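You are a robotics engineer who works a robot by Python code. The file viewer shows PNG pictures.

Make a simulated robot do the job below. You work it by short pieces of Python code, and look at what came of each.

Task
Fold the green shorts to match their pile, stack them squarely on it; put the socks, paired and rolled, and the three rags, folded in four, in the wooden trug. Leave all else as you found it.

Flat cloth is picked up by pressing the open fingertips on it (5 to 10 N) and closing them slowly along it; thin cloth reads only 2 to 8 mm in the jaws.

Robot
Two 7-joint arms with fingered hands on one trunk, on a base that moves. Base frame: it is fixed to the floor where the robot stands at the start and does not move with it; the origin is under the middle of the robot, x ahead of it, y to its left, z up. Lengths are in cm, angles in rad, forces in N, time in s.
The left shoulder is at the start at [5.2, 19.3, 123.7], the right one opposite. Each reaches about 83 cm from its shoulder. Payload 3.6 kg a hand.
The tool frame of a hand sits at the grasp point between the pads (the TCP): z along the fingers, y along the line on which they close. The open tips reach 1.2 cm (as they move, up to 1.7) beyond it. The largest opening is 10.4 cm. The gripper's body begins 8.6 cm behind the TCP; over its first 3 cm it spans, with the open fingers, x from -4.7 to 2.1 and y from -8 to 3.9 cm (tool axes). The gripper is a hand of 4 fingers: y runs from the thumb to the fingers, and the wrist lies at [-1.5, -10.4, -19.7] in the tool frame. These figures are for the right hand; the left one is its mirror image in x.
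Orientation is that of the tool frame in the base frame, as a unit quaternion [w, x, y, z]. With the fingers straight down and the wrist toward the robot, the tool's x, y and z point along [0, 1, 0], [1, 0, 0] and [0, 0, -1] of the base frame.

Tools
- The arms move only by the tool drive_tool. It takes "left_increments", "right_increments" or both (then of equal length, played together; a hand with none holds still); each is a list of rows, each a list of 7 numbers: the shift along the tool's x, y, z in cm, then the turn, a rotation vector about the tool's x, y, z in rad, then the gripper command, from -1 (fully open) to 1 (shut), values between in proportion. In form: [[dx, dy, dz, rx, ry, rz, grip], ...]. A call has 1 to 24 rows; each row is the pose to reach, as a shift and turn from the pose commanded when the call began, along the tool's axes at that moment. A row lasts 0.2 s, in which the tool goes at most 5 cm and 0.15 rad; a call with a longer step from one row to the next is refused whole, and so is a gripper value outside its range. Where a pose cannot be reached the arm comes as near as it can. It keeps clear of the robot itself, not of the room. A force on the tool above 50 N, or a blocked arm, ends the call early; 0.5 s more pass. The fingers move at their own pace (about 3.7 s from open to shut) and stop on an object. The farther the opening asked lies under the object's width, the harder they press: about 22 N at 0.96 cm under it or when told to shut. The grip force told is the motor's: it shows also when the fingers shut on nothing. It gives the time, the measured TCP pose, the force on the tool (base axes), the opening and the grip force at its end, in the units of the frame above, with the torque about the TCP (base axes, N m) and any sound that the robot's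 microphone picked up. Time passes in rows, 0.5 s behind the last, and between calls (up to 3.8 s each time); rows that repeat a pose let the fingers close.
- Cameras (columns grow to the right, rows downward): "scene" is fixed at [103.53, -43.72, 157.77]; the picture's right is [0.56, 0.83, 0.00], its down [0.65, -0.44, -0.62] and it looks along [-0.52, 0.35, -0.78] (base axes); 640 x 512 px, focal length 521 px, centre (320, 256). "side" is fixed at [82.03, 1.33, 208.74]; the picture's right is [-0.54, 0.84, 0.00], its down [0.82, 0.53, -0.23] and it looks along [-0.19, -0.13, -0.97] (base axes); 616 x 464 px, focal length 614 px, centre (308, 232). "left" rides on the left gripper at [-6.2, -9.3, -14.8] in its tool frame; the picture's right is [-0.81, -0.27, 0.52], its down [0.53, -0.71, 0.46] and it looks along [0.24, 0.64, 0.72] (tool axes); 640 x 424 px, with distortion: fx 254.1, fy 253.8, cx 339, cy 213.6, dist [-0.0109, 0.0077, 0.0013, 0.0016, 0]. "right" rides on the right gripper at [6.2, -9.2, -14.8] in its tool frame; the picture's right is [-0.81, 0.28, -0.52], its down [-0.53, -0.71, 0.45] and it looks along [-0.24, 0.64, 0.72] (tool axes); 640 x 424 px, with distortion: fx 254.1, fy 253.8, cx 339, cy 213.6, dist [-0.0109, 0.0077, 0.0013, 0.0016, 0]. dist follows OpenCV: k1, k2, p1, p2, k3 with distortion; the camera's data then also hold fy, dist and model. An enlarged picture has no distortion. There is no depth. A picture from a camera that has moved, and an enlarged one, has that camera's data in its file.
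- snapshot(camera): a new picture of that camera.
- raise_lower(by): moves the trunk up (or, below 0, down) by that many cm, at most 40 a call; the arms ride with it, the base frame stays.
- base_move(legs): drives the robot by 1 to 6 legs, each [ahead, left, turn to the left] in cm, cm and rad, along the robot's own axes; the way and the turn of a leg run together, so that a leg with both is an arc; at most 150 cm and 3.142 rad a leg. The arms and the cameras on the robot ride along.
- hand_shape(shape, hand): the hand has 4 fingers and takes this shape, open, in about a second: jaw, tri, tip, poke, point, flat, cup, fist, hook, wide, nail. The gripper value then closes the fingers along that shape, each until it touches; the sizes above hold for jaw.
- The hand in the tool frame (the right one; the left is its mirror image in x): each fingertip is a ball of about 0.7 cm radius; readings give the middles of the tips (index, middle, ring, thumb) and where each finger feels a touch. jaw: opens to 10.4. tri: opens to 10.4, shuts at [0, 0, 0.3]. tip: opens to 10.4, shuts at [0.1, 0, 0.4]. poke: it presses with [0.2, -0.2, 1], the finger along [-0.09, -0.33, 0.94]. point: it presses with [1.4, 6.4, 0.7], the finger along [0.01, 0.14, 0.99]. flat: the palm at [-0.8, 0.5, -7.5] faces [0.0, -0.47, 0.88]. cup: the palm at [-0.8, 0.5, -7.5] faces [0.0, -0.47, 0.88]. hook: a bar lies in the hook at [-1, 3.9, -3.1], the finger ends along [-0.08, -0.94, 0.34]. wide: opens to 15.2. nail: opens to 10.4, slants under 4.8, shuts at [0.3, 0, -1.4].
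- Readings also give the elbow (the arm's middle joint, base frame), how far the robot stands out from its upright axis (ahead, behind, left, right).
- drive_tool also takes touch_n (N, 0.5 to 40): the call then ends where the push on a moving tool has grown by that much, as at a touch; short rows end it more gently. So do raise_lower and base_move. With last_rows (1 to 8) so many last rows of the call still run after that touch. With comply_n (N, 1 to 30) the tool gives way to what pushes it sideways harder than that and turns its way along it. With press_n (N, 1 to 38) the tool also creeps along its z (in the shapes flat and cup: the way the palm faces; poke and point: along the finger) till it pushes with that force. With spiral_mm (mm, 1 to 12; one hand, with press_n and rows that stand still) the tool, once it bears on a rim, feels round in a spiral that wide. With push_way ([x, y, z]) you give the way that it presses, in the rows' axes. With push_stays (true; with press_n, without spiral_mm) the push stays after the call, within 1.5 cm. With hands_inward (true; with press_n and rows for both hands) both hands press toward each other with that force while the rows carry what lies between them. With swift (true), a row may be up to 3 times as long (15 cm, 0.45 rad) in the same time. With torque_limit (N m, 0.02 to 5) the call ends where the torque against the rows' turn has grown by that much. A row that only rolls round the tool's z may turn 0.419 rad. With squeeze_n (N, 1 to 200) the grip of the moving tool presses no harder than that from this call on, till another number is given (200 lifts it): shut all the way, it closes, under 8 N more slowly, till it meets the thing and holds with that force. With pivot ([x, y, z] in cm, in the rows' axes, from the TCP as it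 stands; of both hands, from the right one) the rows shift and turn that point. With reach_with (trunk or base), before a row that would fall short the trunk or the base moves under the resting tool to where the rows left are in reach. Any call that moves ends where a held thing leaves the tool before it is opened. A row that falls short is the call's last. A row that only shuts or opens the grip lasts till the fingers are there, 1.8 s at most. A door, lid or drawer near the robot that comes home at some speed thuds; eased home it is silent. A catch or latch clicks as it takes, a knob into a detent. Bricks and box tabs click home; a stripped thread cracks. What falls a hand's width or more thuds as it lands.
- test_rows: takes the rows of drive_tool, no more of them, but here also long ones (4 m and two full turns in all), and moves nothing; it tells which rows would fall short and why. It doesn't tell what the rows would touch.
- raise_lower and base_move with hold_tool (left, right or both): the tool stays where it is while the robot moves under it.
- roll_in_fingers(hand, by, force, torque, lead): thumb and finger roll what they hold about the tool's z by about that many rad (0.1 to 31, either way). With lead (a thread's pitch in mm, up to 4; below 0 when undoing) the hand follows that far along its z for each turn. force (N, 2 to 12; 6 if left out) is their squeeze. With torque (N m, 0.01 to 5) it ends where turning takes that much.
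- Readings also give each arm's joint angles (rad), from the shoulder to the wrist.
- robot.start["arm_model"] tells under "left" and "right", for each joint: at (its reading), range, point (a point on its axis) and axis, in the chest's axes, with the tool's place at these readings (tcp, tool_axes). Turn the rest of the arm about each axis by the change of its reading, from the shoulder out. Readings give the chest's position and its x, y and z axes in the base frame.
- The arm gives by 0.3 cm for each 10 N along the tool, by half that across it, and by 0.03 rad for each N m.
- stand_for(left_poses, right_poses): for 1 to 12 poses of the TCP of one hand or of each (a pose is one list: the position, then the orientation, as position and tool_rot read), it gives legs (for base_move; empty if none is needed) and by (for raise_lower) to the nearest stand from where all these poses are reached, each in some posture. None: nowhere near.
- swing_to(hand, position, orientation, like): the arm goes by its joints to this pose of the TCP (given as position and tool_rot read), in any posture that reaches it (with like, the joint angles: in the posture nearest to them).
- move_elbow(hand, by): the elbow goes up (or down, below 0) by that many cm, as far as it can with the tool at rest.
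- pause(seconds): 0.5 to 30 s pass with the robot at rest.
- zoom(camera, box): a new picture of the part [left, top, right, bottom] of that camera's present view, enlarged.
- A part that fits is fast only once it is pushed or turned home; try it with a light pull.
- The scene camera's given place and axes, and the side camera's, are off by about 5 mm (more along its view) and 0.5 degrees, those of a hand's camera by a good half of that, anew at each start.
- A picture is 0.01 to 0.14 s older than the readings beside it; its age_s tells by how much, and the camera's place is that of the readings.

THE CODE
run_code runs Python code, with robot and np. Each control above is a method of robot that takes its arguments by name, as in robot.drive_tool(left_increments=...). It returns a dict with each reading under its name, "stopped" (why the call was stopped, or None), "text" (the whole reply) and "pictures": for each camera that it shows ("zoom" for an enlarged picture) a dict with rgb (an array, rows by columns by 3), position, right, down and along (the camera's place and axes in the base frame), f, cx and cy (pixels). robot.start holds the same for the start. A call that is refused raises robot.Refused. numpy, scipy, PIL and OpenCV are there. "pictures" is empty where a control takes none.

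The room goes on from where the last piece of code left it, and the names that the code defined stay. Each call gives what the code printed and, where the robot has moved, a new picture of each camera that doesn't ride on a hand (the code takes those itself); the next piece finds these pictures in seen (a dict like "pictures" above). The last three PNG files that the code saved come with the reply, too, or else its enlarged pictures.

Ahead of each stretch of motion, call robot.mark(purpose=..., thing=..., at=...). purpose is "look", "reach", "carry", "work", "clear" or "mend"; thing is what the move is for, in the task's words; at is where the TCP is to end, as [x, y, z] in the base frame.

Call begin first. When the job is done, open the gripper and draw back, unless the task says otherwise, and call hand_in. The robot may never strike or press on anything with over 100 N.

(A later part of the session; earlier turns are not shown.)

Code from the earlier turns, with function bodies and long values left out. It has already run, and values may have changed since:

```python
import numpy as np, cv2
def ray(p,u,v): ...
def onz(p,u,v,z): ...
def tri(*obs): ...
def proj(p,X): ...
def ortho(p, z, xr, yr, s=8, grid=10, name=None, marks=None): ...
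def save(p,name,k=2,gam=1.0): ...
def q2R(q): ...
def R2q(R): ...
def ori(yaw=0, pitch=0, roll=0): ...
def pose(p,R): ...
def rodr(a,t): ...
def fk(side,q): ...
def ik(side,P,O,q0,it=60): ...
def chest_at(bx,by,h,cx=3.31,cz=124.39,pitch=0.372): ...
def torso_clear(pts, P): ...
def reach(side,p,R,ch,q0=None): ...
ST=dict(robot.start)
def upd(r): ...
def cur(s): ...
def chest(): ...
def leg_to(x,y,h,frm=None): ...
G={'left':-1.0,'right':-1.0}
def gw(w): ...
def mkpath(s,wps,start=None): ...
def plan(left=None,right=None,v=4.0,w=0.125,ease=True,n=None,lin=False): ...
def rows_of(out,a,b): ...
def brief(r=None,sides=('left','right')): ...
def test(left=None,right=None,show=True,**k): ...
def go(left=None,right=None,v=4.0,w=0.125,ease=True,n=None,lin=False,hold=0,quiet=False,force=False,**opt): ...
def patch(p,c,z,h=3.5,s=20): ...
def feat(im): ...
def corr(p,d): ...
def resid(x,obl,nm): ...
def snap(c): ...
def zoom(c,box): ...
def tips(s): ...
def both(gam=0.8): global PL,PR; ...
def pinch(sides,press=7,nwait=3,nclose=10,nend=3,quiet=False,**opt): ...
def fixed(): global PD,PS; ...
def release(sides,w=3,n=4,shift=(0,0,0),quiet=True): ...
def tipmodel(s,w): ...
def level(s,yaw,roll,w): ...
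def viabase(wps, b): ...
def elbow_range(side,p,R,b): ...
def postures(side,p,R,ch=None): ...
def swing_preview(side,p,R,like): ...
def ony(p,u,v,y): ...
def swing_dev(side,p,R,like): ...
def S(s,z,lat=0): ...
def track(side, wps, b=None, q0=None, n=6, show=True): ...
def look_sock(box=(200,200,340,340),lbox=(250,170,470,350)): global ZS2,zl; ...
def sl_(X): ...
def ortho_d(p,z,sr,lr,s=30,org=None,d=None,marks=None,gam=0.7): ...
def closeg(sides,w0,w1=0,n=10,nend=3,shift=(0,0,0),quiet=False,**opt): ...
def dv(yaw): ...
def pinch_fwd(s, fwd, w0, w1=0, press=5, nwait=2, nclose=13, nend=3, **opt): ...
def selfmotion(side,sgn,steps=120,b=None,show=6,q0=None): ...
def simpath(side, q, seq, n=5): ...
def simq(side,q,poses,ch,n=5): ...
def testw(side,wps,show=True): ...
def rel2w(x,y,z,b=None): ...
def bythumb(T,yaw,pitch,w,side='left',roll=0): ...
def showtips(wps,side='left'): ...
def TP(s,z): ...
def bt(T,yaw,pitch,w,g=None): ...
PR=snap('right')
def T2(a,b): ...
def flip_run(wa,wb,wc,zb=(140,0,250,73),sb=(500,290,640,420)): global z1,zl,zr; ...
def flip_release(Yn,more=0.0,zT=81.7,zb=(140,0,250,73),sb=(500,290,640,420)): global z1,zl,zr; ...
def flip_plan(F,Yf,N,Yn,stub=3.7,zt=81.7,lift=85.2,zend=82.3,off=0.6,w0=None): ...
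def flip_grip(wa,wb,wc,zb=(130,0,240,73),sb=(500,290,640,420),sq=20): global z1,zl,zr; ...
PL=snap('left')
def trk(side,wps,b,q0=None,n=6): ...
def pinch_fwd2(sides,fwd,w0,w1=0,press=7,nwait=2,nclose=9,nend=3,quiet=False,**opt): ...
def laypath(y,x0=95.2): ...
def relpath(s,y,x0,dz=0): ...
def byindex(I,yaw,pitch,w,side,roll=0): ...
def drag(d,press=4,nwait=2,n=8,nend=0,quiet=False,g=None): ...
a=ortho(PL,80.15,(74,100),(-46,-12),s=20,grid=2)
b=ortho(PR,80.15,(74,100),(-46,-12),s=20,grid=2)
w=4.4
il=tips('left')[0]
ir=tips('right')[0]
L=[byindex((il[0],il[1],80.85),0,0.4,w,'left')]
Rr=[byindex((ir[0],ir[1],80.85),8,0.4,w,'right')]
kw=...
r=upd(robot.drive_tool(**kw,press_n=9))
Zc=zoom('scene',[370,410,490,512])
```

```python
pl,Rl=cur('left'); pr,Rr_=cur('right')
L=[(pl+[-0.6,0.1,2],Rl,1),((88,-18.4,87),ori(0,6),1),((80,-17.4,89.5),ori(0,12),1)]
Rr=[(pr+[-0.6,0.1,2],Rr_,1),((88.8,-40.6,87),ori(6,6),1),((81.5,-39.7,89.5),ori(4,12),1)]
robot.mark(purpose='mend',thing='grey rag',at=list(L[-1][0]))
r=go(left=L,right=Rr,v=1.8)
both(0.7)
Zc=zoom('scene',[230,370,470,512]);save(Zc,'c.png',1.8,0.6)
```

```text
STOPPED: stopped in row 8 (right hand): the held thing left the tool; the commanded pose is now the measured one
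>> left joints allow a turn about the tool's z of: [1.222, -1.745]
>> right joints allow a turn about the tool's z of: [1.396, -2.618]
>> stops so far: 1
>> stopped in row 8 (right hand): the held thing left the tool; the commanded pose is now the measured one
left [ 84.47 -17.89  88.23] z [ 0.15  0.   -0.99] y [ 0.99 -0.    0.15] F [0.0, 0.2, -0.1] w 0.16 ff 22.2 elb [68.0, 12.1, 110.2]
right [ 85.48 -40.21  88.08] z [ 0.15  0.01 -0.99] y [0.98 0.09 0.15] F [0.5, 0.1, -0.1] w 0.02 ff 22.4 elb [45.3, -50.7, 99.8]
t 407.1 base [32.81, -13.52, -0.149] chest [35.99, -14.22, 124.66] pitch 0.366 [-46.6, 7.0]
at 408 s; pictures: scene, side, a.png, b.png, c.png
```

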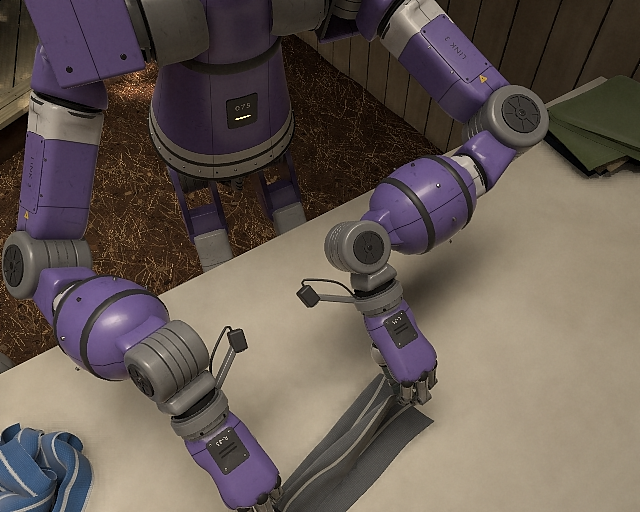

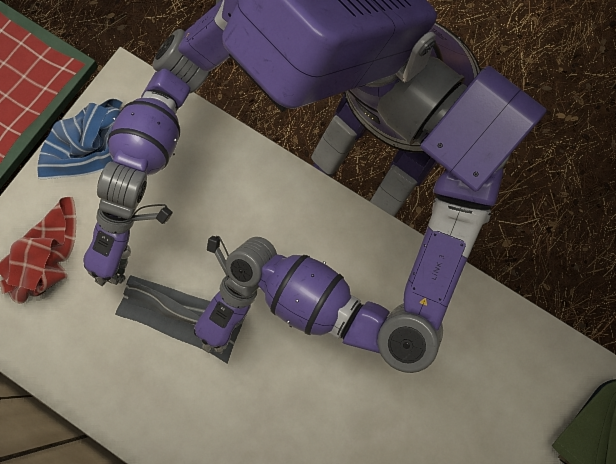

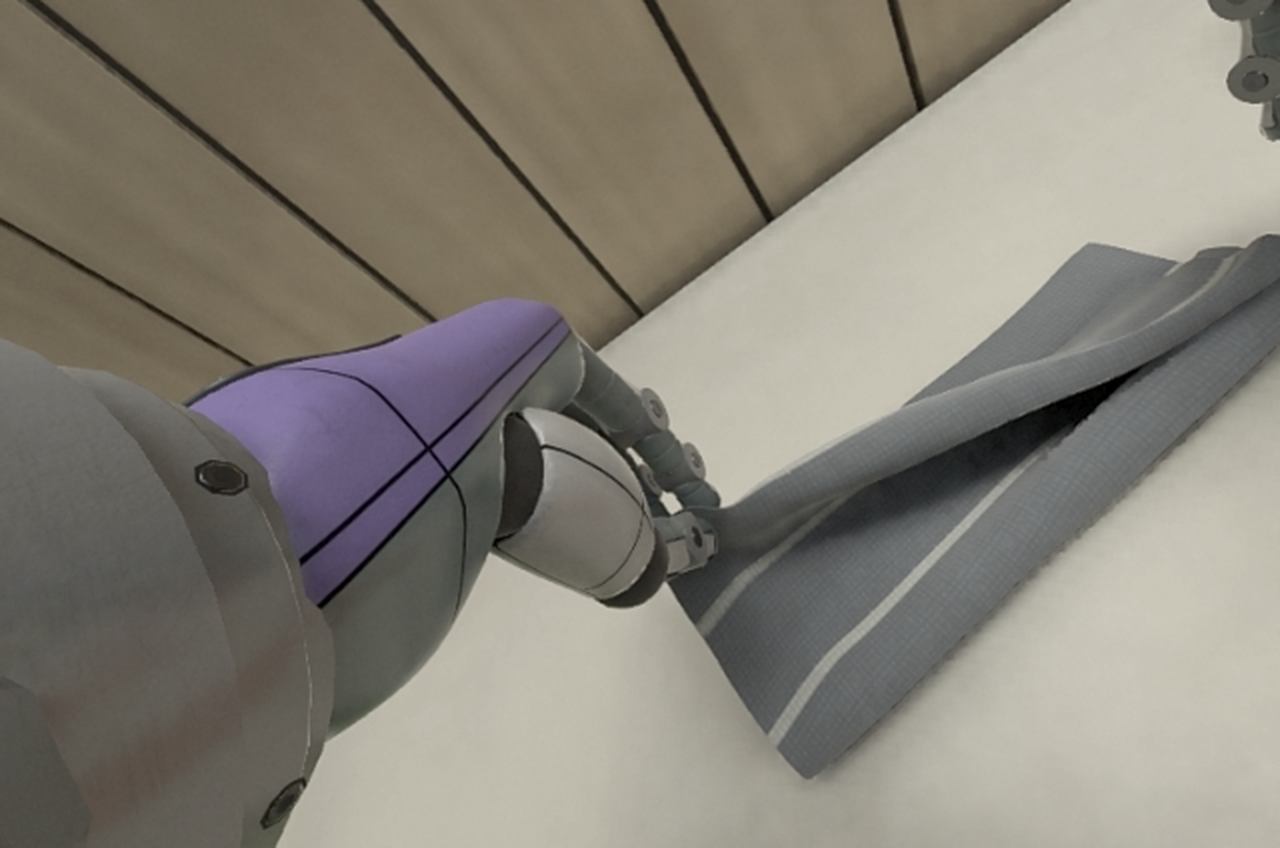

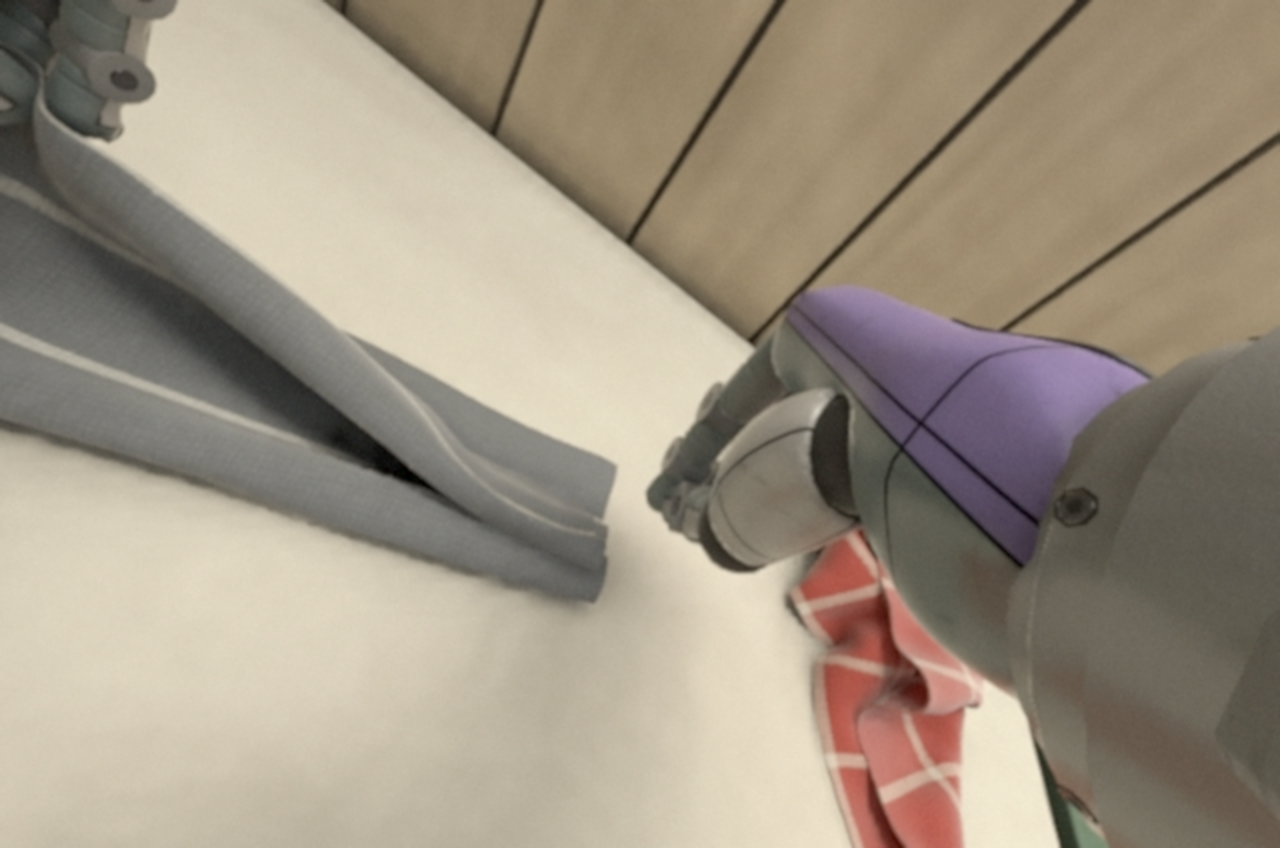

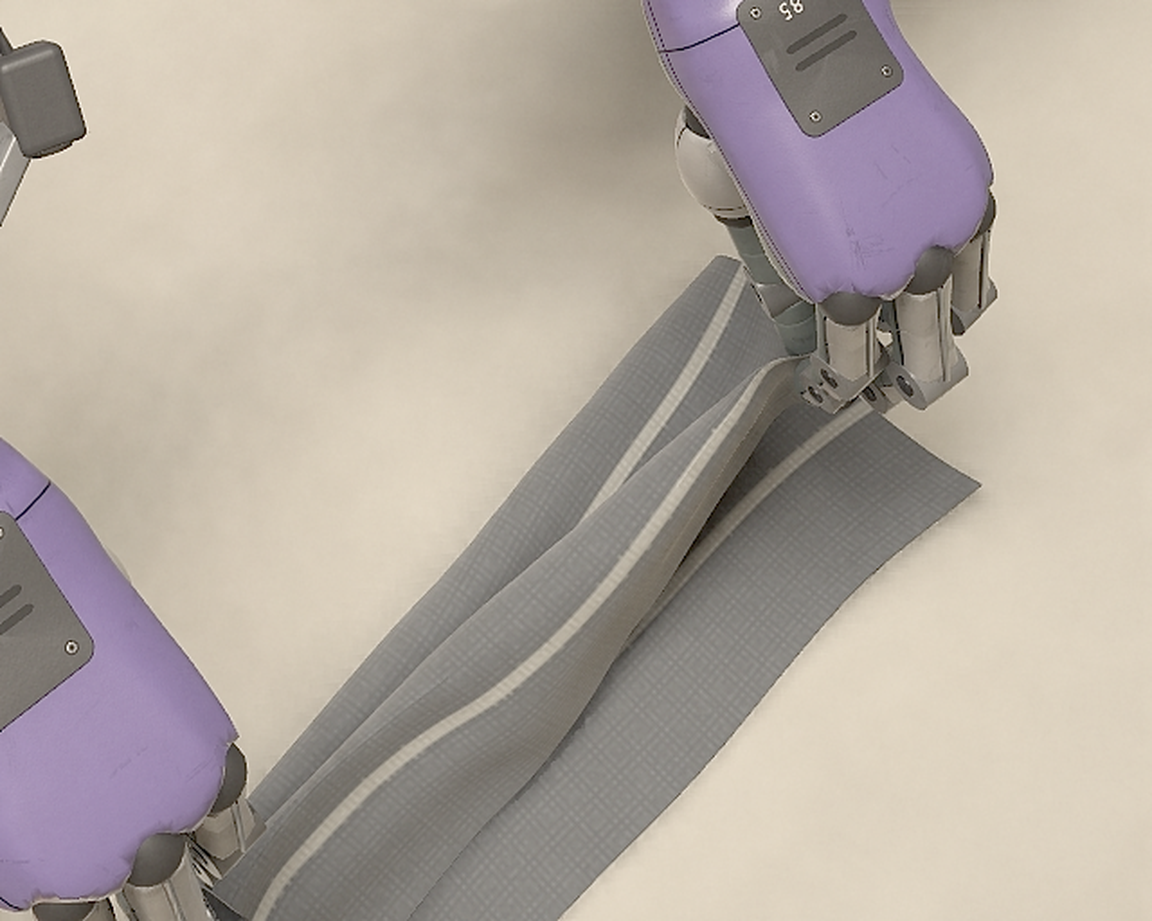

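```python
Zd=zoom('side',[105,262,245,367]); save(Zd,'a.png',1.8,0.55)
Zr=zoom('right',[180,180,330,320]); save(Zr,'b.png',1.7,0.55)
Zl=zoom('left',[470,100,640,230]); save(Zl,'c.png',1.7,0.55)
```

```text
at 408 s; pictures: a.png, b.png, c.png
```

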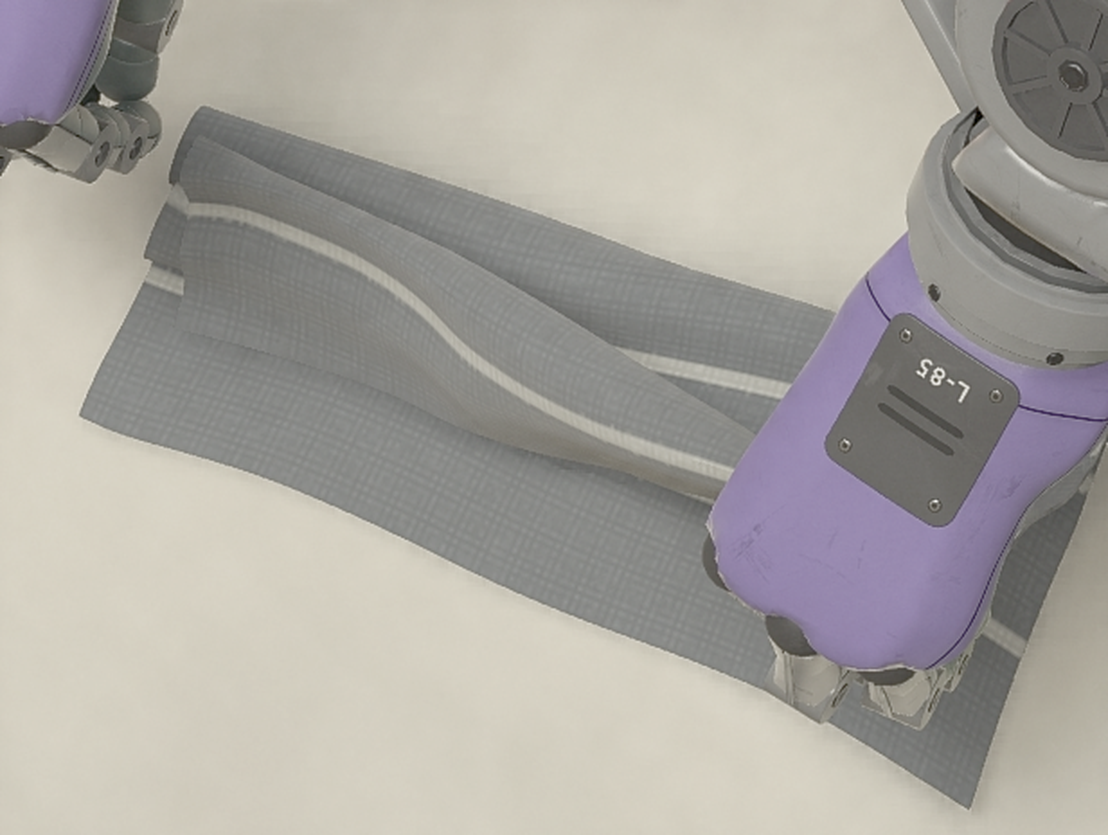

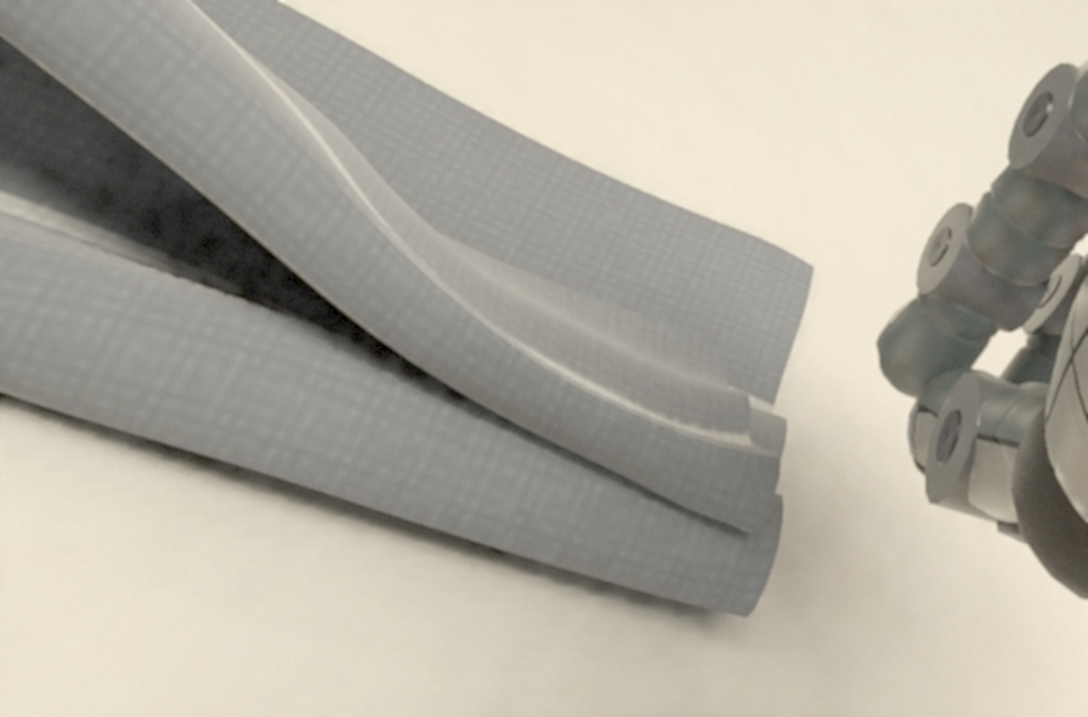

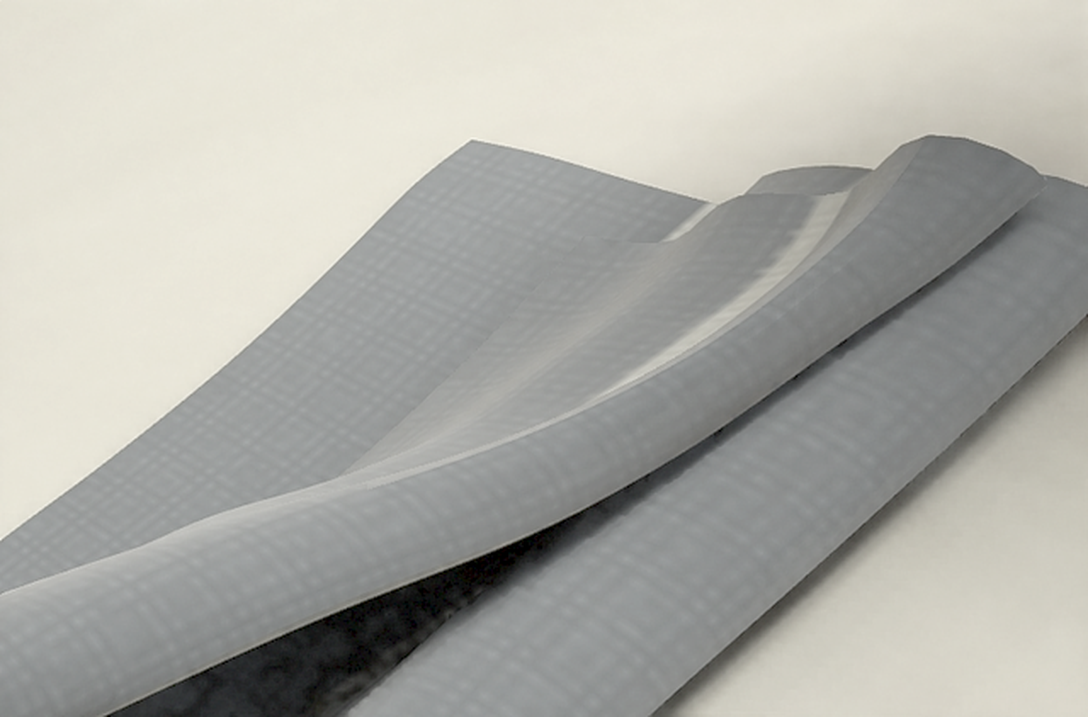

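```python
def T3(d=None,r=None,l=None):
    a=[]
    if d: a.append((Zd,d[0]/1.8,d[1]/1.8))
    if r: a.append((Zr,r[0]/1.7,r[1]/1.7))
    if l: a.append((Zl,l[0]/1.7,l[1]/1.7))
    return tri(*a)
print('bot R',T3((80,415),(812,266),(471,140)))
print('bot L',onz(Zd,970/1.8,808/1.8,80.1))
print('top R',T3((181,328),(728,385),(578,237)))
print('s5 R',T3((187,209),(750,442),(835,195)))
print('ridge R',T3((196,136),(745,532),(1044,180)))
print('fold R',T3((203,106),(748,615)))
# stripe 5 as a space curve: side points against the right camera's curve
cs=[(187,209),(240,214),(300,238),(370,272),(420,310),(470,358),(540,403),(620,440),(720,472)]
cr=np.array([(750,442),(680,428),(600,396),(520,345),(440,280),(380,220),(330,155),(280,90),(200,15)])/1.7
t=np.linspace(0,len(cr)-1,200); crr=np.c_[np.interp(t,range(len(cr)),cr[:,0]),np.interp(t,range(len(cr)),cr[:,1])]
for u,v in cs:
    zs=np.arange(80,90,0.05); P=np.array([onz(Zd,u/1.8,v/1.8,z) for z in zs]); uu,vv,_=proj(Zr,P)
    D=np.hypot(uu[:,None]-crr[:,0],vv[:,None]-crr[:,1]).min(1); i=D.argmin(); print(P[i].round(1),round(D[i],1))
print(tips('left'))
```

```text
bot R (array([ 93.37, -38.56,  80.06]), [0.16, 0.09, 0.08])
bot L [ 88.90350686 -13.07614562  80.1       ]
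top R (array([ 90.19, -38.11,  79.52]), [0.38, 0.46, 0.41])
s5 R (array([ 87.39, -38.93,  81.7 ]), [0.13, 0.07, 0.07])
ridge R (array([ 85.63, -39.65,  82.2 ]), [0.11, 0.12, 0.13])
fold R (array([ 85.04, -40.51,  80.76]), [0.11, 0.11])
[ 87.4 -38.8  81.6] 0.8
[ 86.8 -37.5  81.7] 0.5
[ 86.4 -35.8  81.8] 0.3
[ 86.1 -33.6  82.4] 0.5
[ 86.2 -31.8  82.8] 0.4
[ 86.5 -29.8  83.6] 0.2
[ 86.4 -27.6  83.8] 17.9
[ 86.1 -25.8  81.7] 99.9
[ 85.4 -23.5  80. ] 205.0
[[ 85.46 -18.7   87.89]
 [ 85.28 -16.81  88.  ]
 [ 84.74 -15.09  88.31]
 [ 84.12 -18.08  88.09]]
at 408 s; pictures: none, as the robot has not moved
```

```python
def curve3(A,ka,ca,B,kb,cb,zr=(80,92)):
    cb=np.array(cb,float)/kb; t=np.linspace(0,len(cb)-1,300); c=np.c_[np.interp(t,range(len(cb)),cb[:,0]),np.interp(t,range(len(cb)),cb[:,1])]
    for u,v in ca:
        zs=np.arange(*zr,0.05); P=np.array([onz(A,u/ka,v/ka,z) for z in zs]); uu,vv,_=proj(B,P)
        D=np.hypot(uu[:,None]-c[:,0],vv[:,None]-c[:,1]).min(1); i=D.argmin(); print(P[i].round(1),round(D[i],1))
curve3(Zd,1.8,[(196,136),(260,165),(330,195),(420,240),(520,292),(620,348)],Zr,1.7,[(745,532),(650,490),(560,447),(450,390),(350,320),(250,240),(130,140),(0,40)])
print('main fold'); 
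for u,v in [(203,106),(300,140),(450,187),(600,240),(830,312)]: print(onz(Zd,u/1.8,v/1.8,80.6).round(1))
print('top edge')
for u,v in [(181,328),(300,358),(400,398),(500,447)]: print(onz(Zd,u/1.8,v/1.8,80.4).round(1))
Wp=[bythumb((80.5,-33,85),18,30,3.0,'right'),bythumb((82.5,-31,82.3),20,38,3.6,'right'),bythumb((84.8,-31,81.9),20,38,3.6,'right'),bythumb((86.2,-35.6,81.7),16,38,3.4,'right')]
showtips(Wp,'right'); print(test(None,Wp)); track('right',Wp)
```

```text
[ 85.7 -39.7  81.8] 2.2
[ 85.4 -37.9  81.8] 0.4
[ 85.1 -35.8  81.9] 0.4
[ 84.7 -33.1  82.3] 0.2
[ 84.4 -29.8  83.5] 0.7
[ 84.1 -26.6  84.2] 8.3
main fold
[ 85.  -40.4  80.6]
[ 84.4 -37.7  80.6]
[ 83.2 -33.7  80.6]
[ 82.2 -29.5  80.6]
[ 80.4 -23.4  80.6]
top edge
[ 90.1 -37.5  80.4]
[ 89.  -34.4  80.4]
[ 88.4 -31.5  80.4]
[ 88.  -28.6  80.4]
tcp [ 82.2 -32.4  86.3] mid [ 84.6 -32.8  87.1] thumb [ 80.5 -33.   85. ]
tcp [ 84.2 -30.4  84.1] mid [ 86.7 -30.6  85.3] thumb [ 82.5 -31.   82.3]
tcp [ 86.5 -30.4  83.7] mid [ 89.  -30.6  84.9] thumb [ 84.8 -31.   81.9]
tcp [ 87.9 -35.1  83.4] mid [ 90.3 -35.6  84.6] thumb [ 86.2 -35.6  81.7]
N 8 | every row is in reach
True
[ 82. -32.  86.] err 0.0 [ 0.45  0.56 -0.46  1.89  0.38 -0.53  0.17] elb [ 38. -50.  97.] marg 0.62
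[ 84. -30.  84.] err 0.0 [ 0.48  0.5  -0.52  1.71  0.38 -0.24  0.11] elb [ 38. -48.  96.] marg 0.8
[ 87. -30.  84.] err 0.0 [ 0.56  0.49 -0.57  1.62  0.41 -0.22  0.11] elb [ 41. -48.  97.] marg 0.89
[ 88. -35.  83.] err 0.0 [ 0.58  0.53 -0.54  1.55  0.44 -0.18  0.13] elb [ 41. -49.  97.] marg 0.93
at 408 s; pictures: scene, side
```

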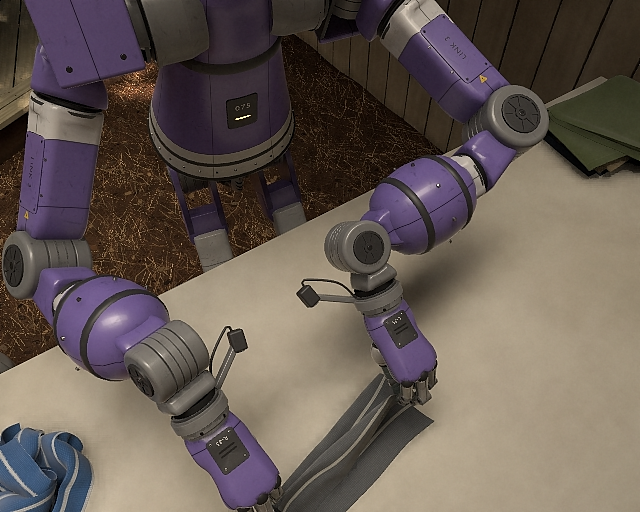

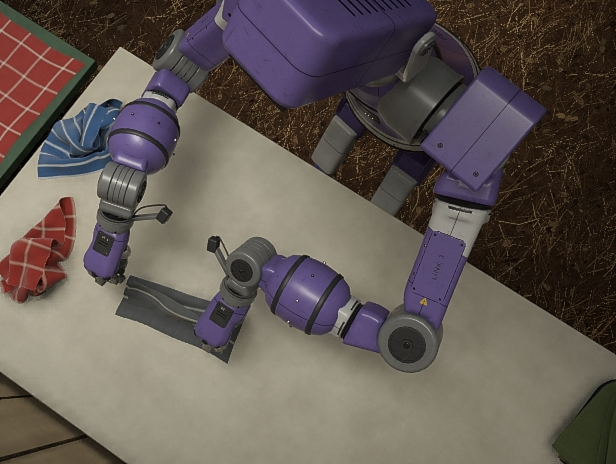

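```python
Wp=[bythumb((80.0,-33,84.8),18,30,3.6,'right'),bythumb((81.8,-30.2,82.2),20,38,4.6,'right'),bythumb((85.0,-29.8,81.8),20,38,4.6,'right')]
robot.mark(purpose='mend',thing='grey rag',at=Wp[-1][0].tolist())
r=go(right=Wp,n=12); print(tips('right'))
both(0.7)
Zl=zoom('left',[400,110,640,300]); save(Zl,'c.png',1.7,0.55)
```

```text
>> right joints allow a turn about the tool's z of: [0.524, -3.84]
>> stops so far: 1
right [ 87.2  -29.07  83.86] z [ 0.58  0.21 -0.79] y [0.74 0.27 0.62] F [0.0, 0.2, 0.0] w 4.55 ff 0.1 elb [41.3, -46.7, 96.2]
t 411.0 base [32.82, -13.52, -0.149] chest [36.05, -14.21, 124.66] pitch 0.366 [-46.6, 7.0]
[[ 89.5  -27.59  85.43]
 [ 90.06 -29.18  85.41]
 [ 90.45 -30.83  85.64]
 [ 85.15 -29.77  81.71]]
at 411 s; pictures: scene, side, a.png, b.png, c.png
```

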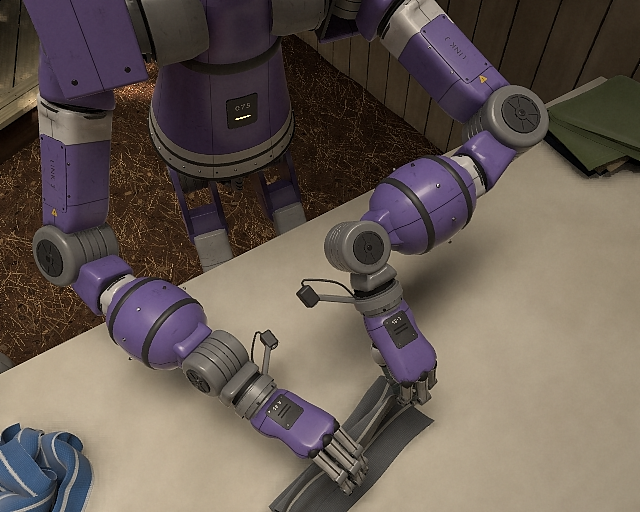

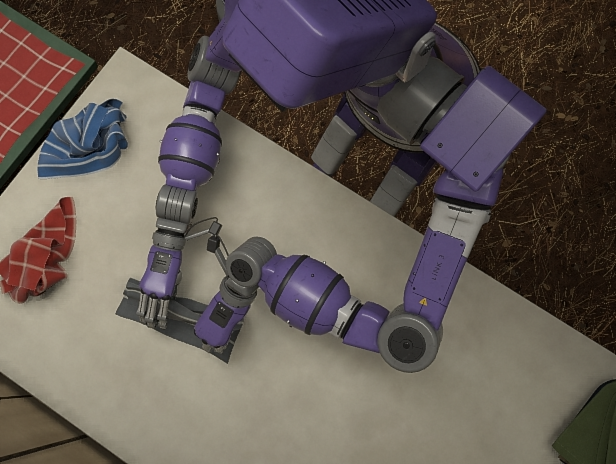

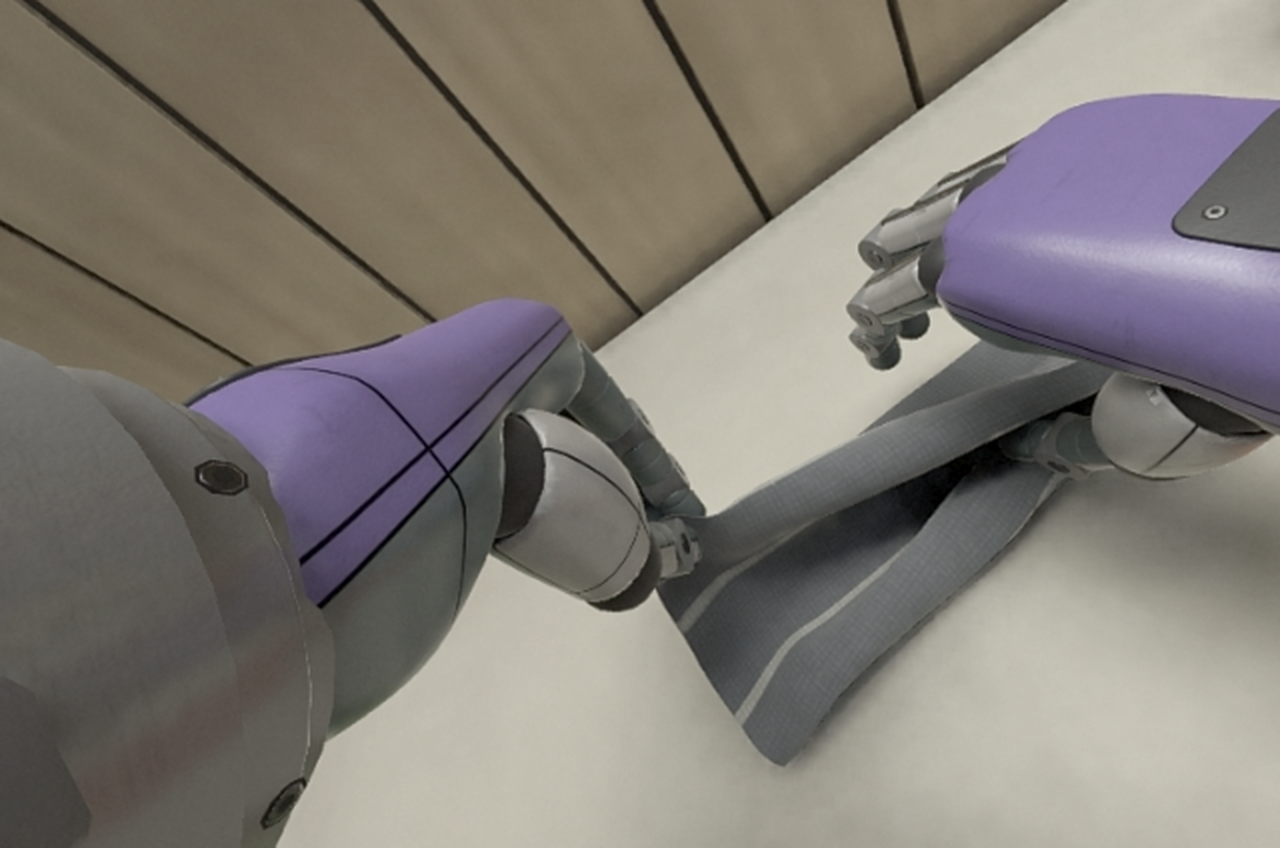

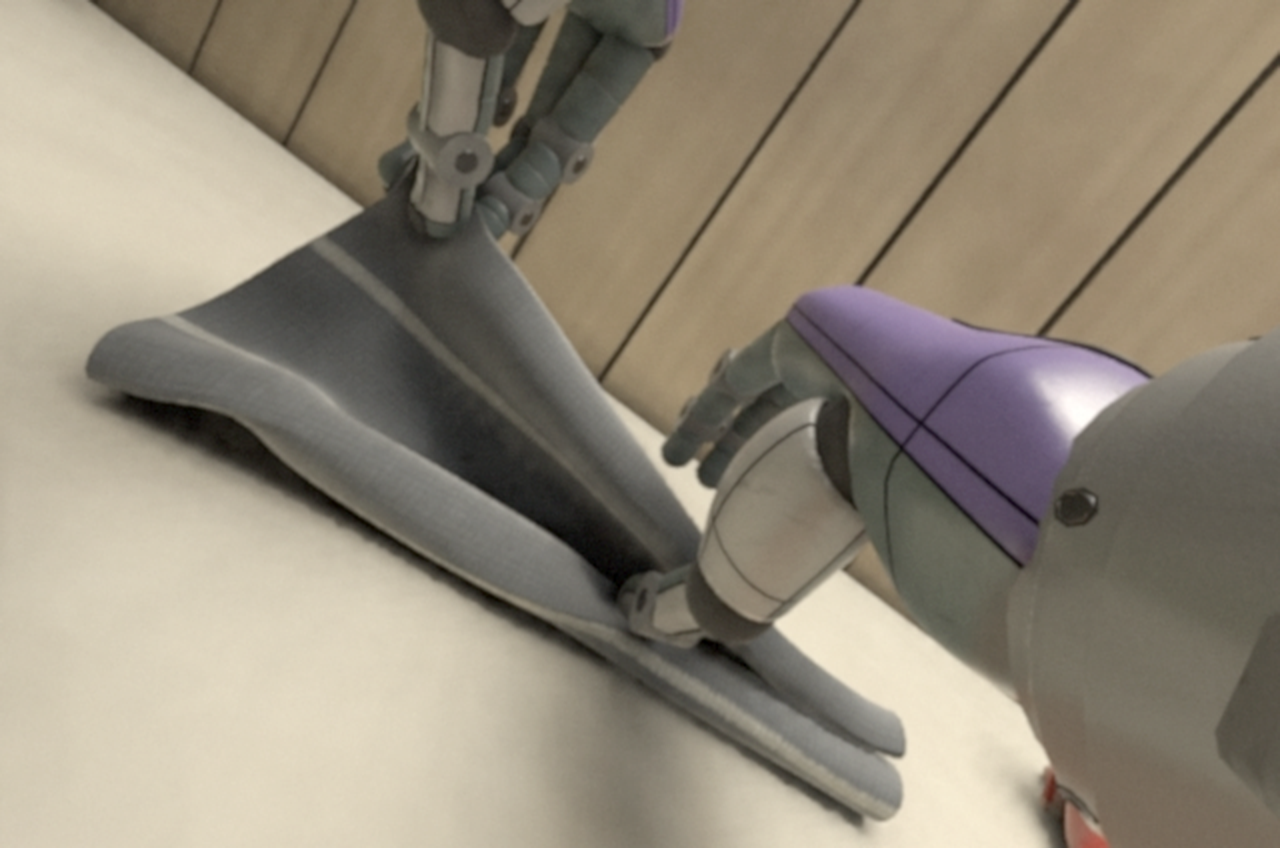

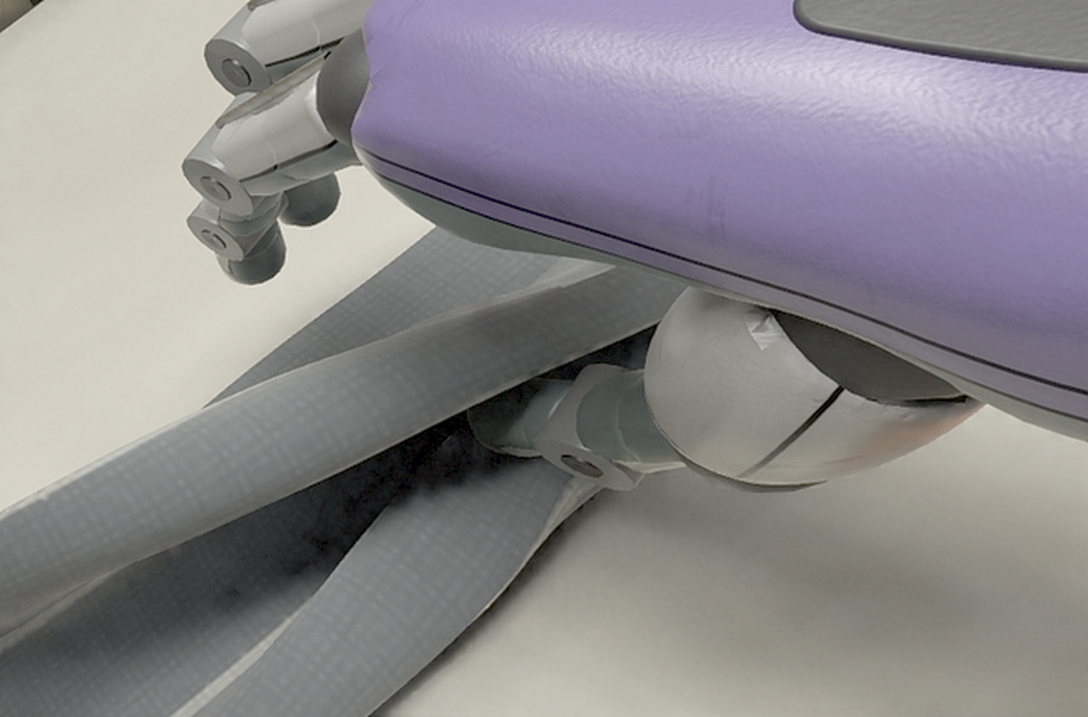

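```python
Wp=[bythumb((86.0,-31.5,82.1),18,38,4.0,'right'),bythumb((87.0,-35.6,82.2),14,38,3.2,'right')]
r=go(right=Wp,n=7,quiet=True); print(tips('right'))
Zl=zoom('left',[400,60,640,250]); save(Zl,'c.png',1.7,0.55)
PR=snap('right'); save(PR,'b.png',1.8,0.6)
```

```text
[[ 90.46 -34.06  84.9 ]
 [ 90.92 -35.69  84.83]
 [ 91.25 -37.38  85.19]
 [ 87.02 -35.53  82.16]]
at 413 s; pictures: scene, side, c.png, b.png
```

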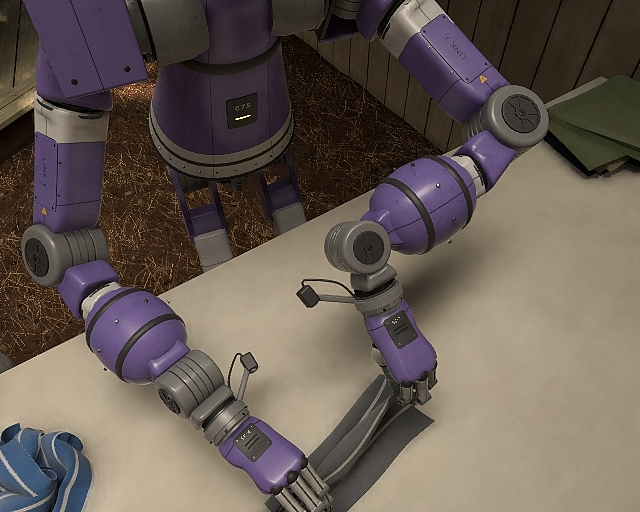

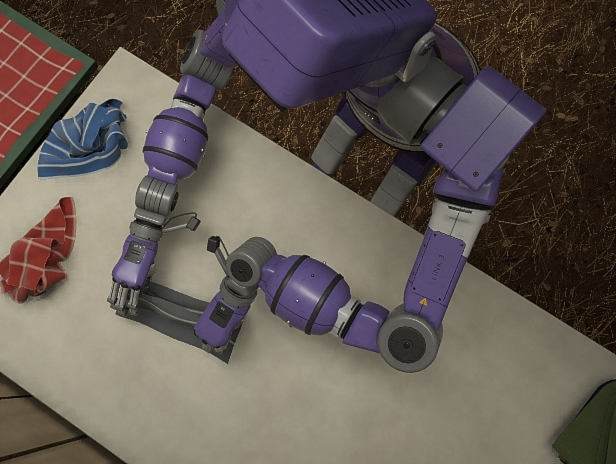

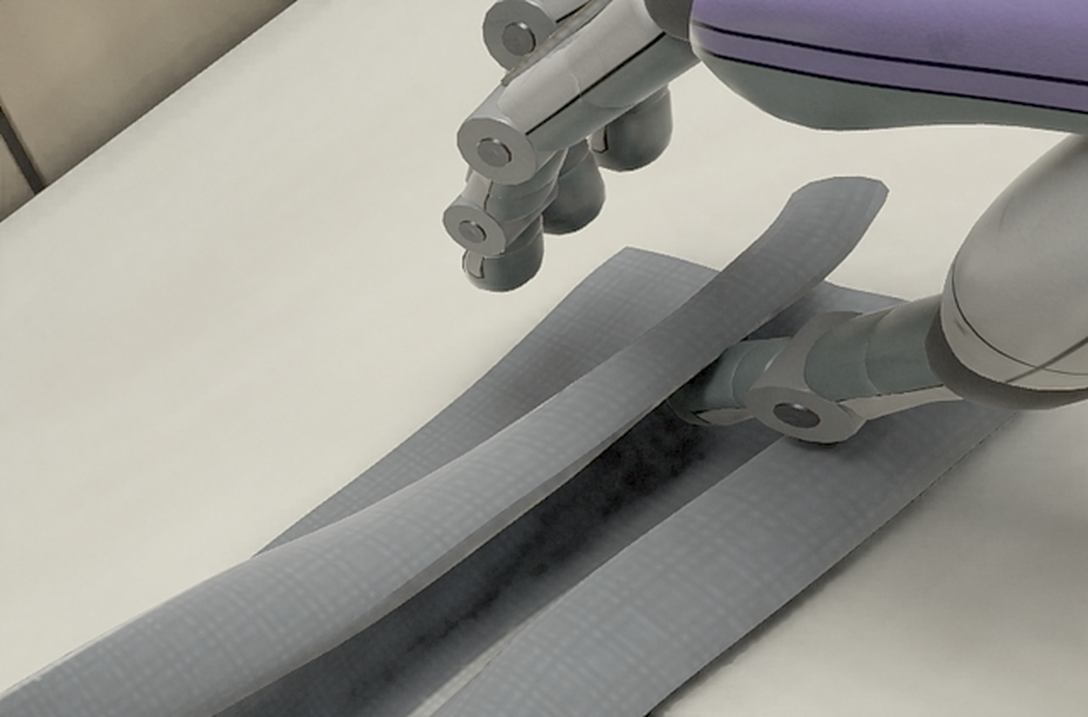

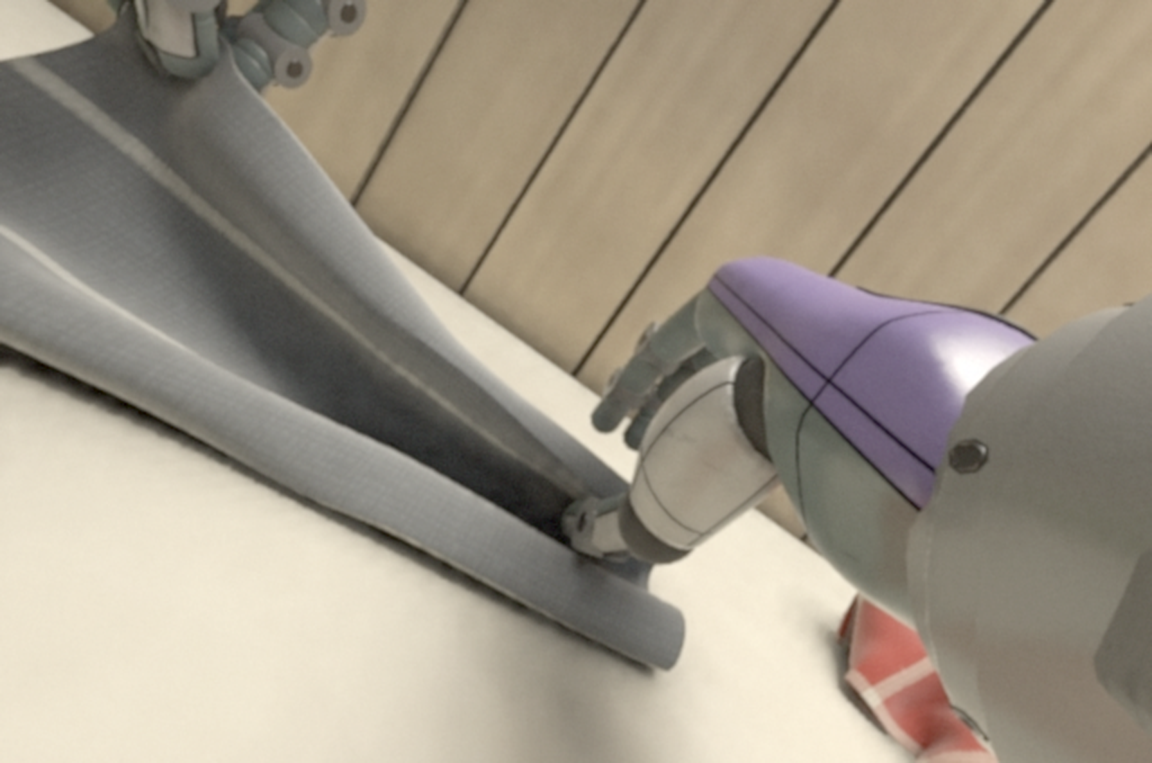

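```python
p,R=cur('right'); sh=R.apply([0,-1.5,0.2])
r=closeg(('right',),3.2,0,n=8,nend=3,shift=sh); print(tips('right'),tips('left'),ST['left_grip_width'])
Zl=zoom('left',[400,60,640,250]); save(Zl,'c.png',1.7,0.55)
Zd=zoom('side',[105,262,245,367]); save(Zd,'a.png',1.8,0.55)
```

```text
>> left_mean force: [0.28, 0.18, 0.3]
>> right_mean force: [0.31, 0.3, -0.07]
>> right joints allow a turn about the tool's z of: [0.698, -5.061]
>> stops so far: 1
right [ 87.66 -35.39  82.73] z [ 0.6   0.15 -0.79] y [0.76 0.19 0.62] F [0.4, 0.4, -0.1] w 0.0 ff 21.9 elb [40.41, -48.1, 96.8]
t 415.5 base [32.82, -13.52, -0.149] chest [36.05, -14.21, 124.66] pitch 0.366 [-46.6, 7.0]
[[ 88.17 -34.48  82.73]
 [ 88.38 -36.37  82.56]
 [ 88.44 -38.09  82.64]
 [ 87.32 -35.47  82.  ]] [[ 85.23 -18.11  87.96]
 [ 85.44 -16.8   87.98]
 [ 84.76 -15.09  88.3 ]
 [ 84.05 -17.5   88.04]] 0.14
at 416 s; pictures: scene, side, c.png, a.png
```

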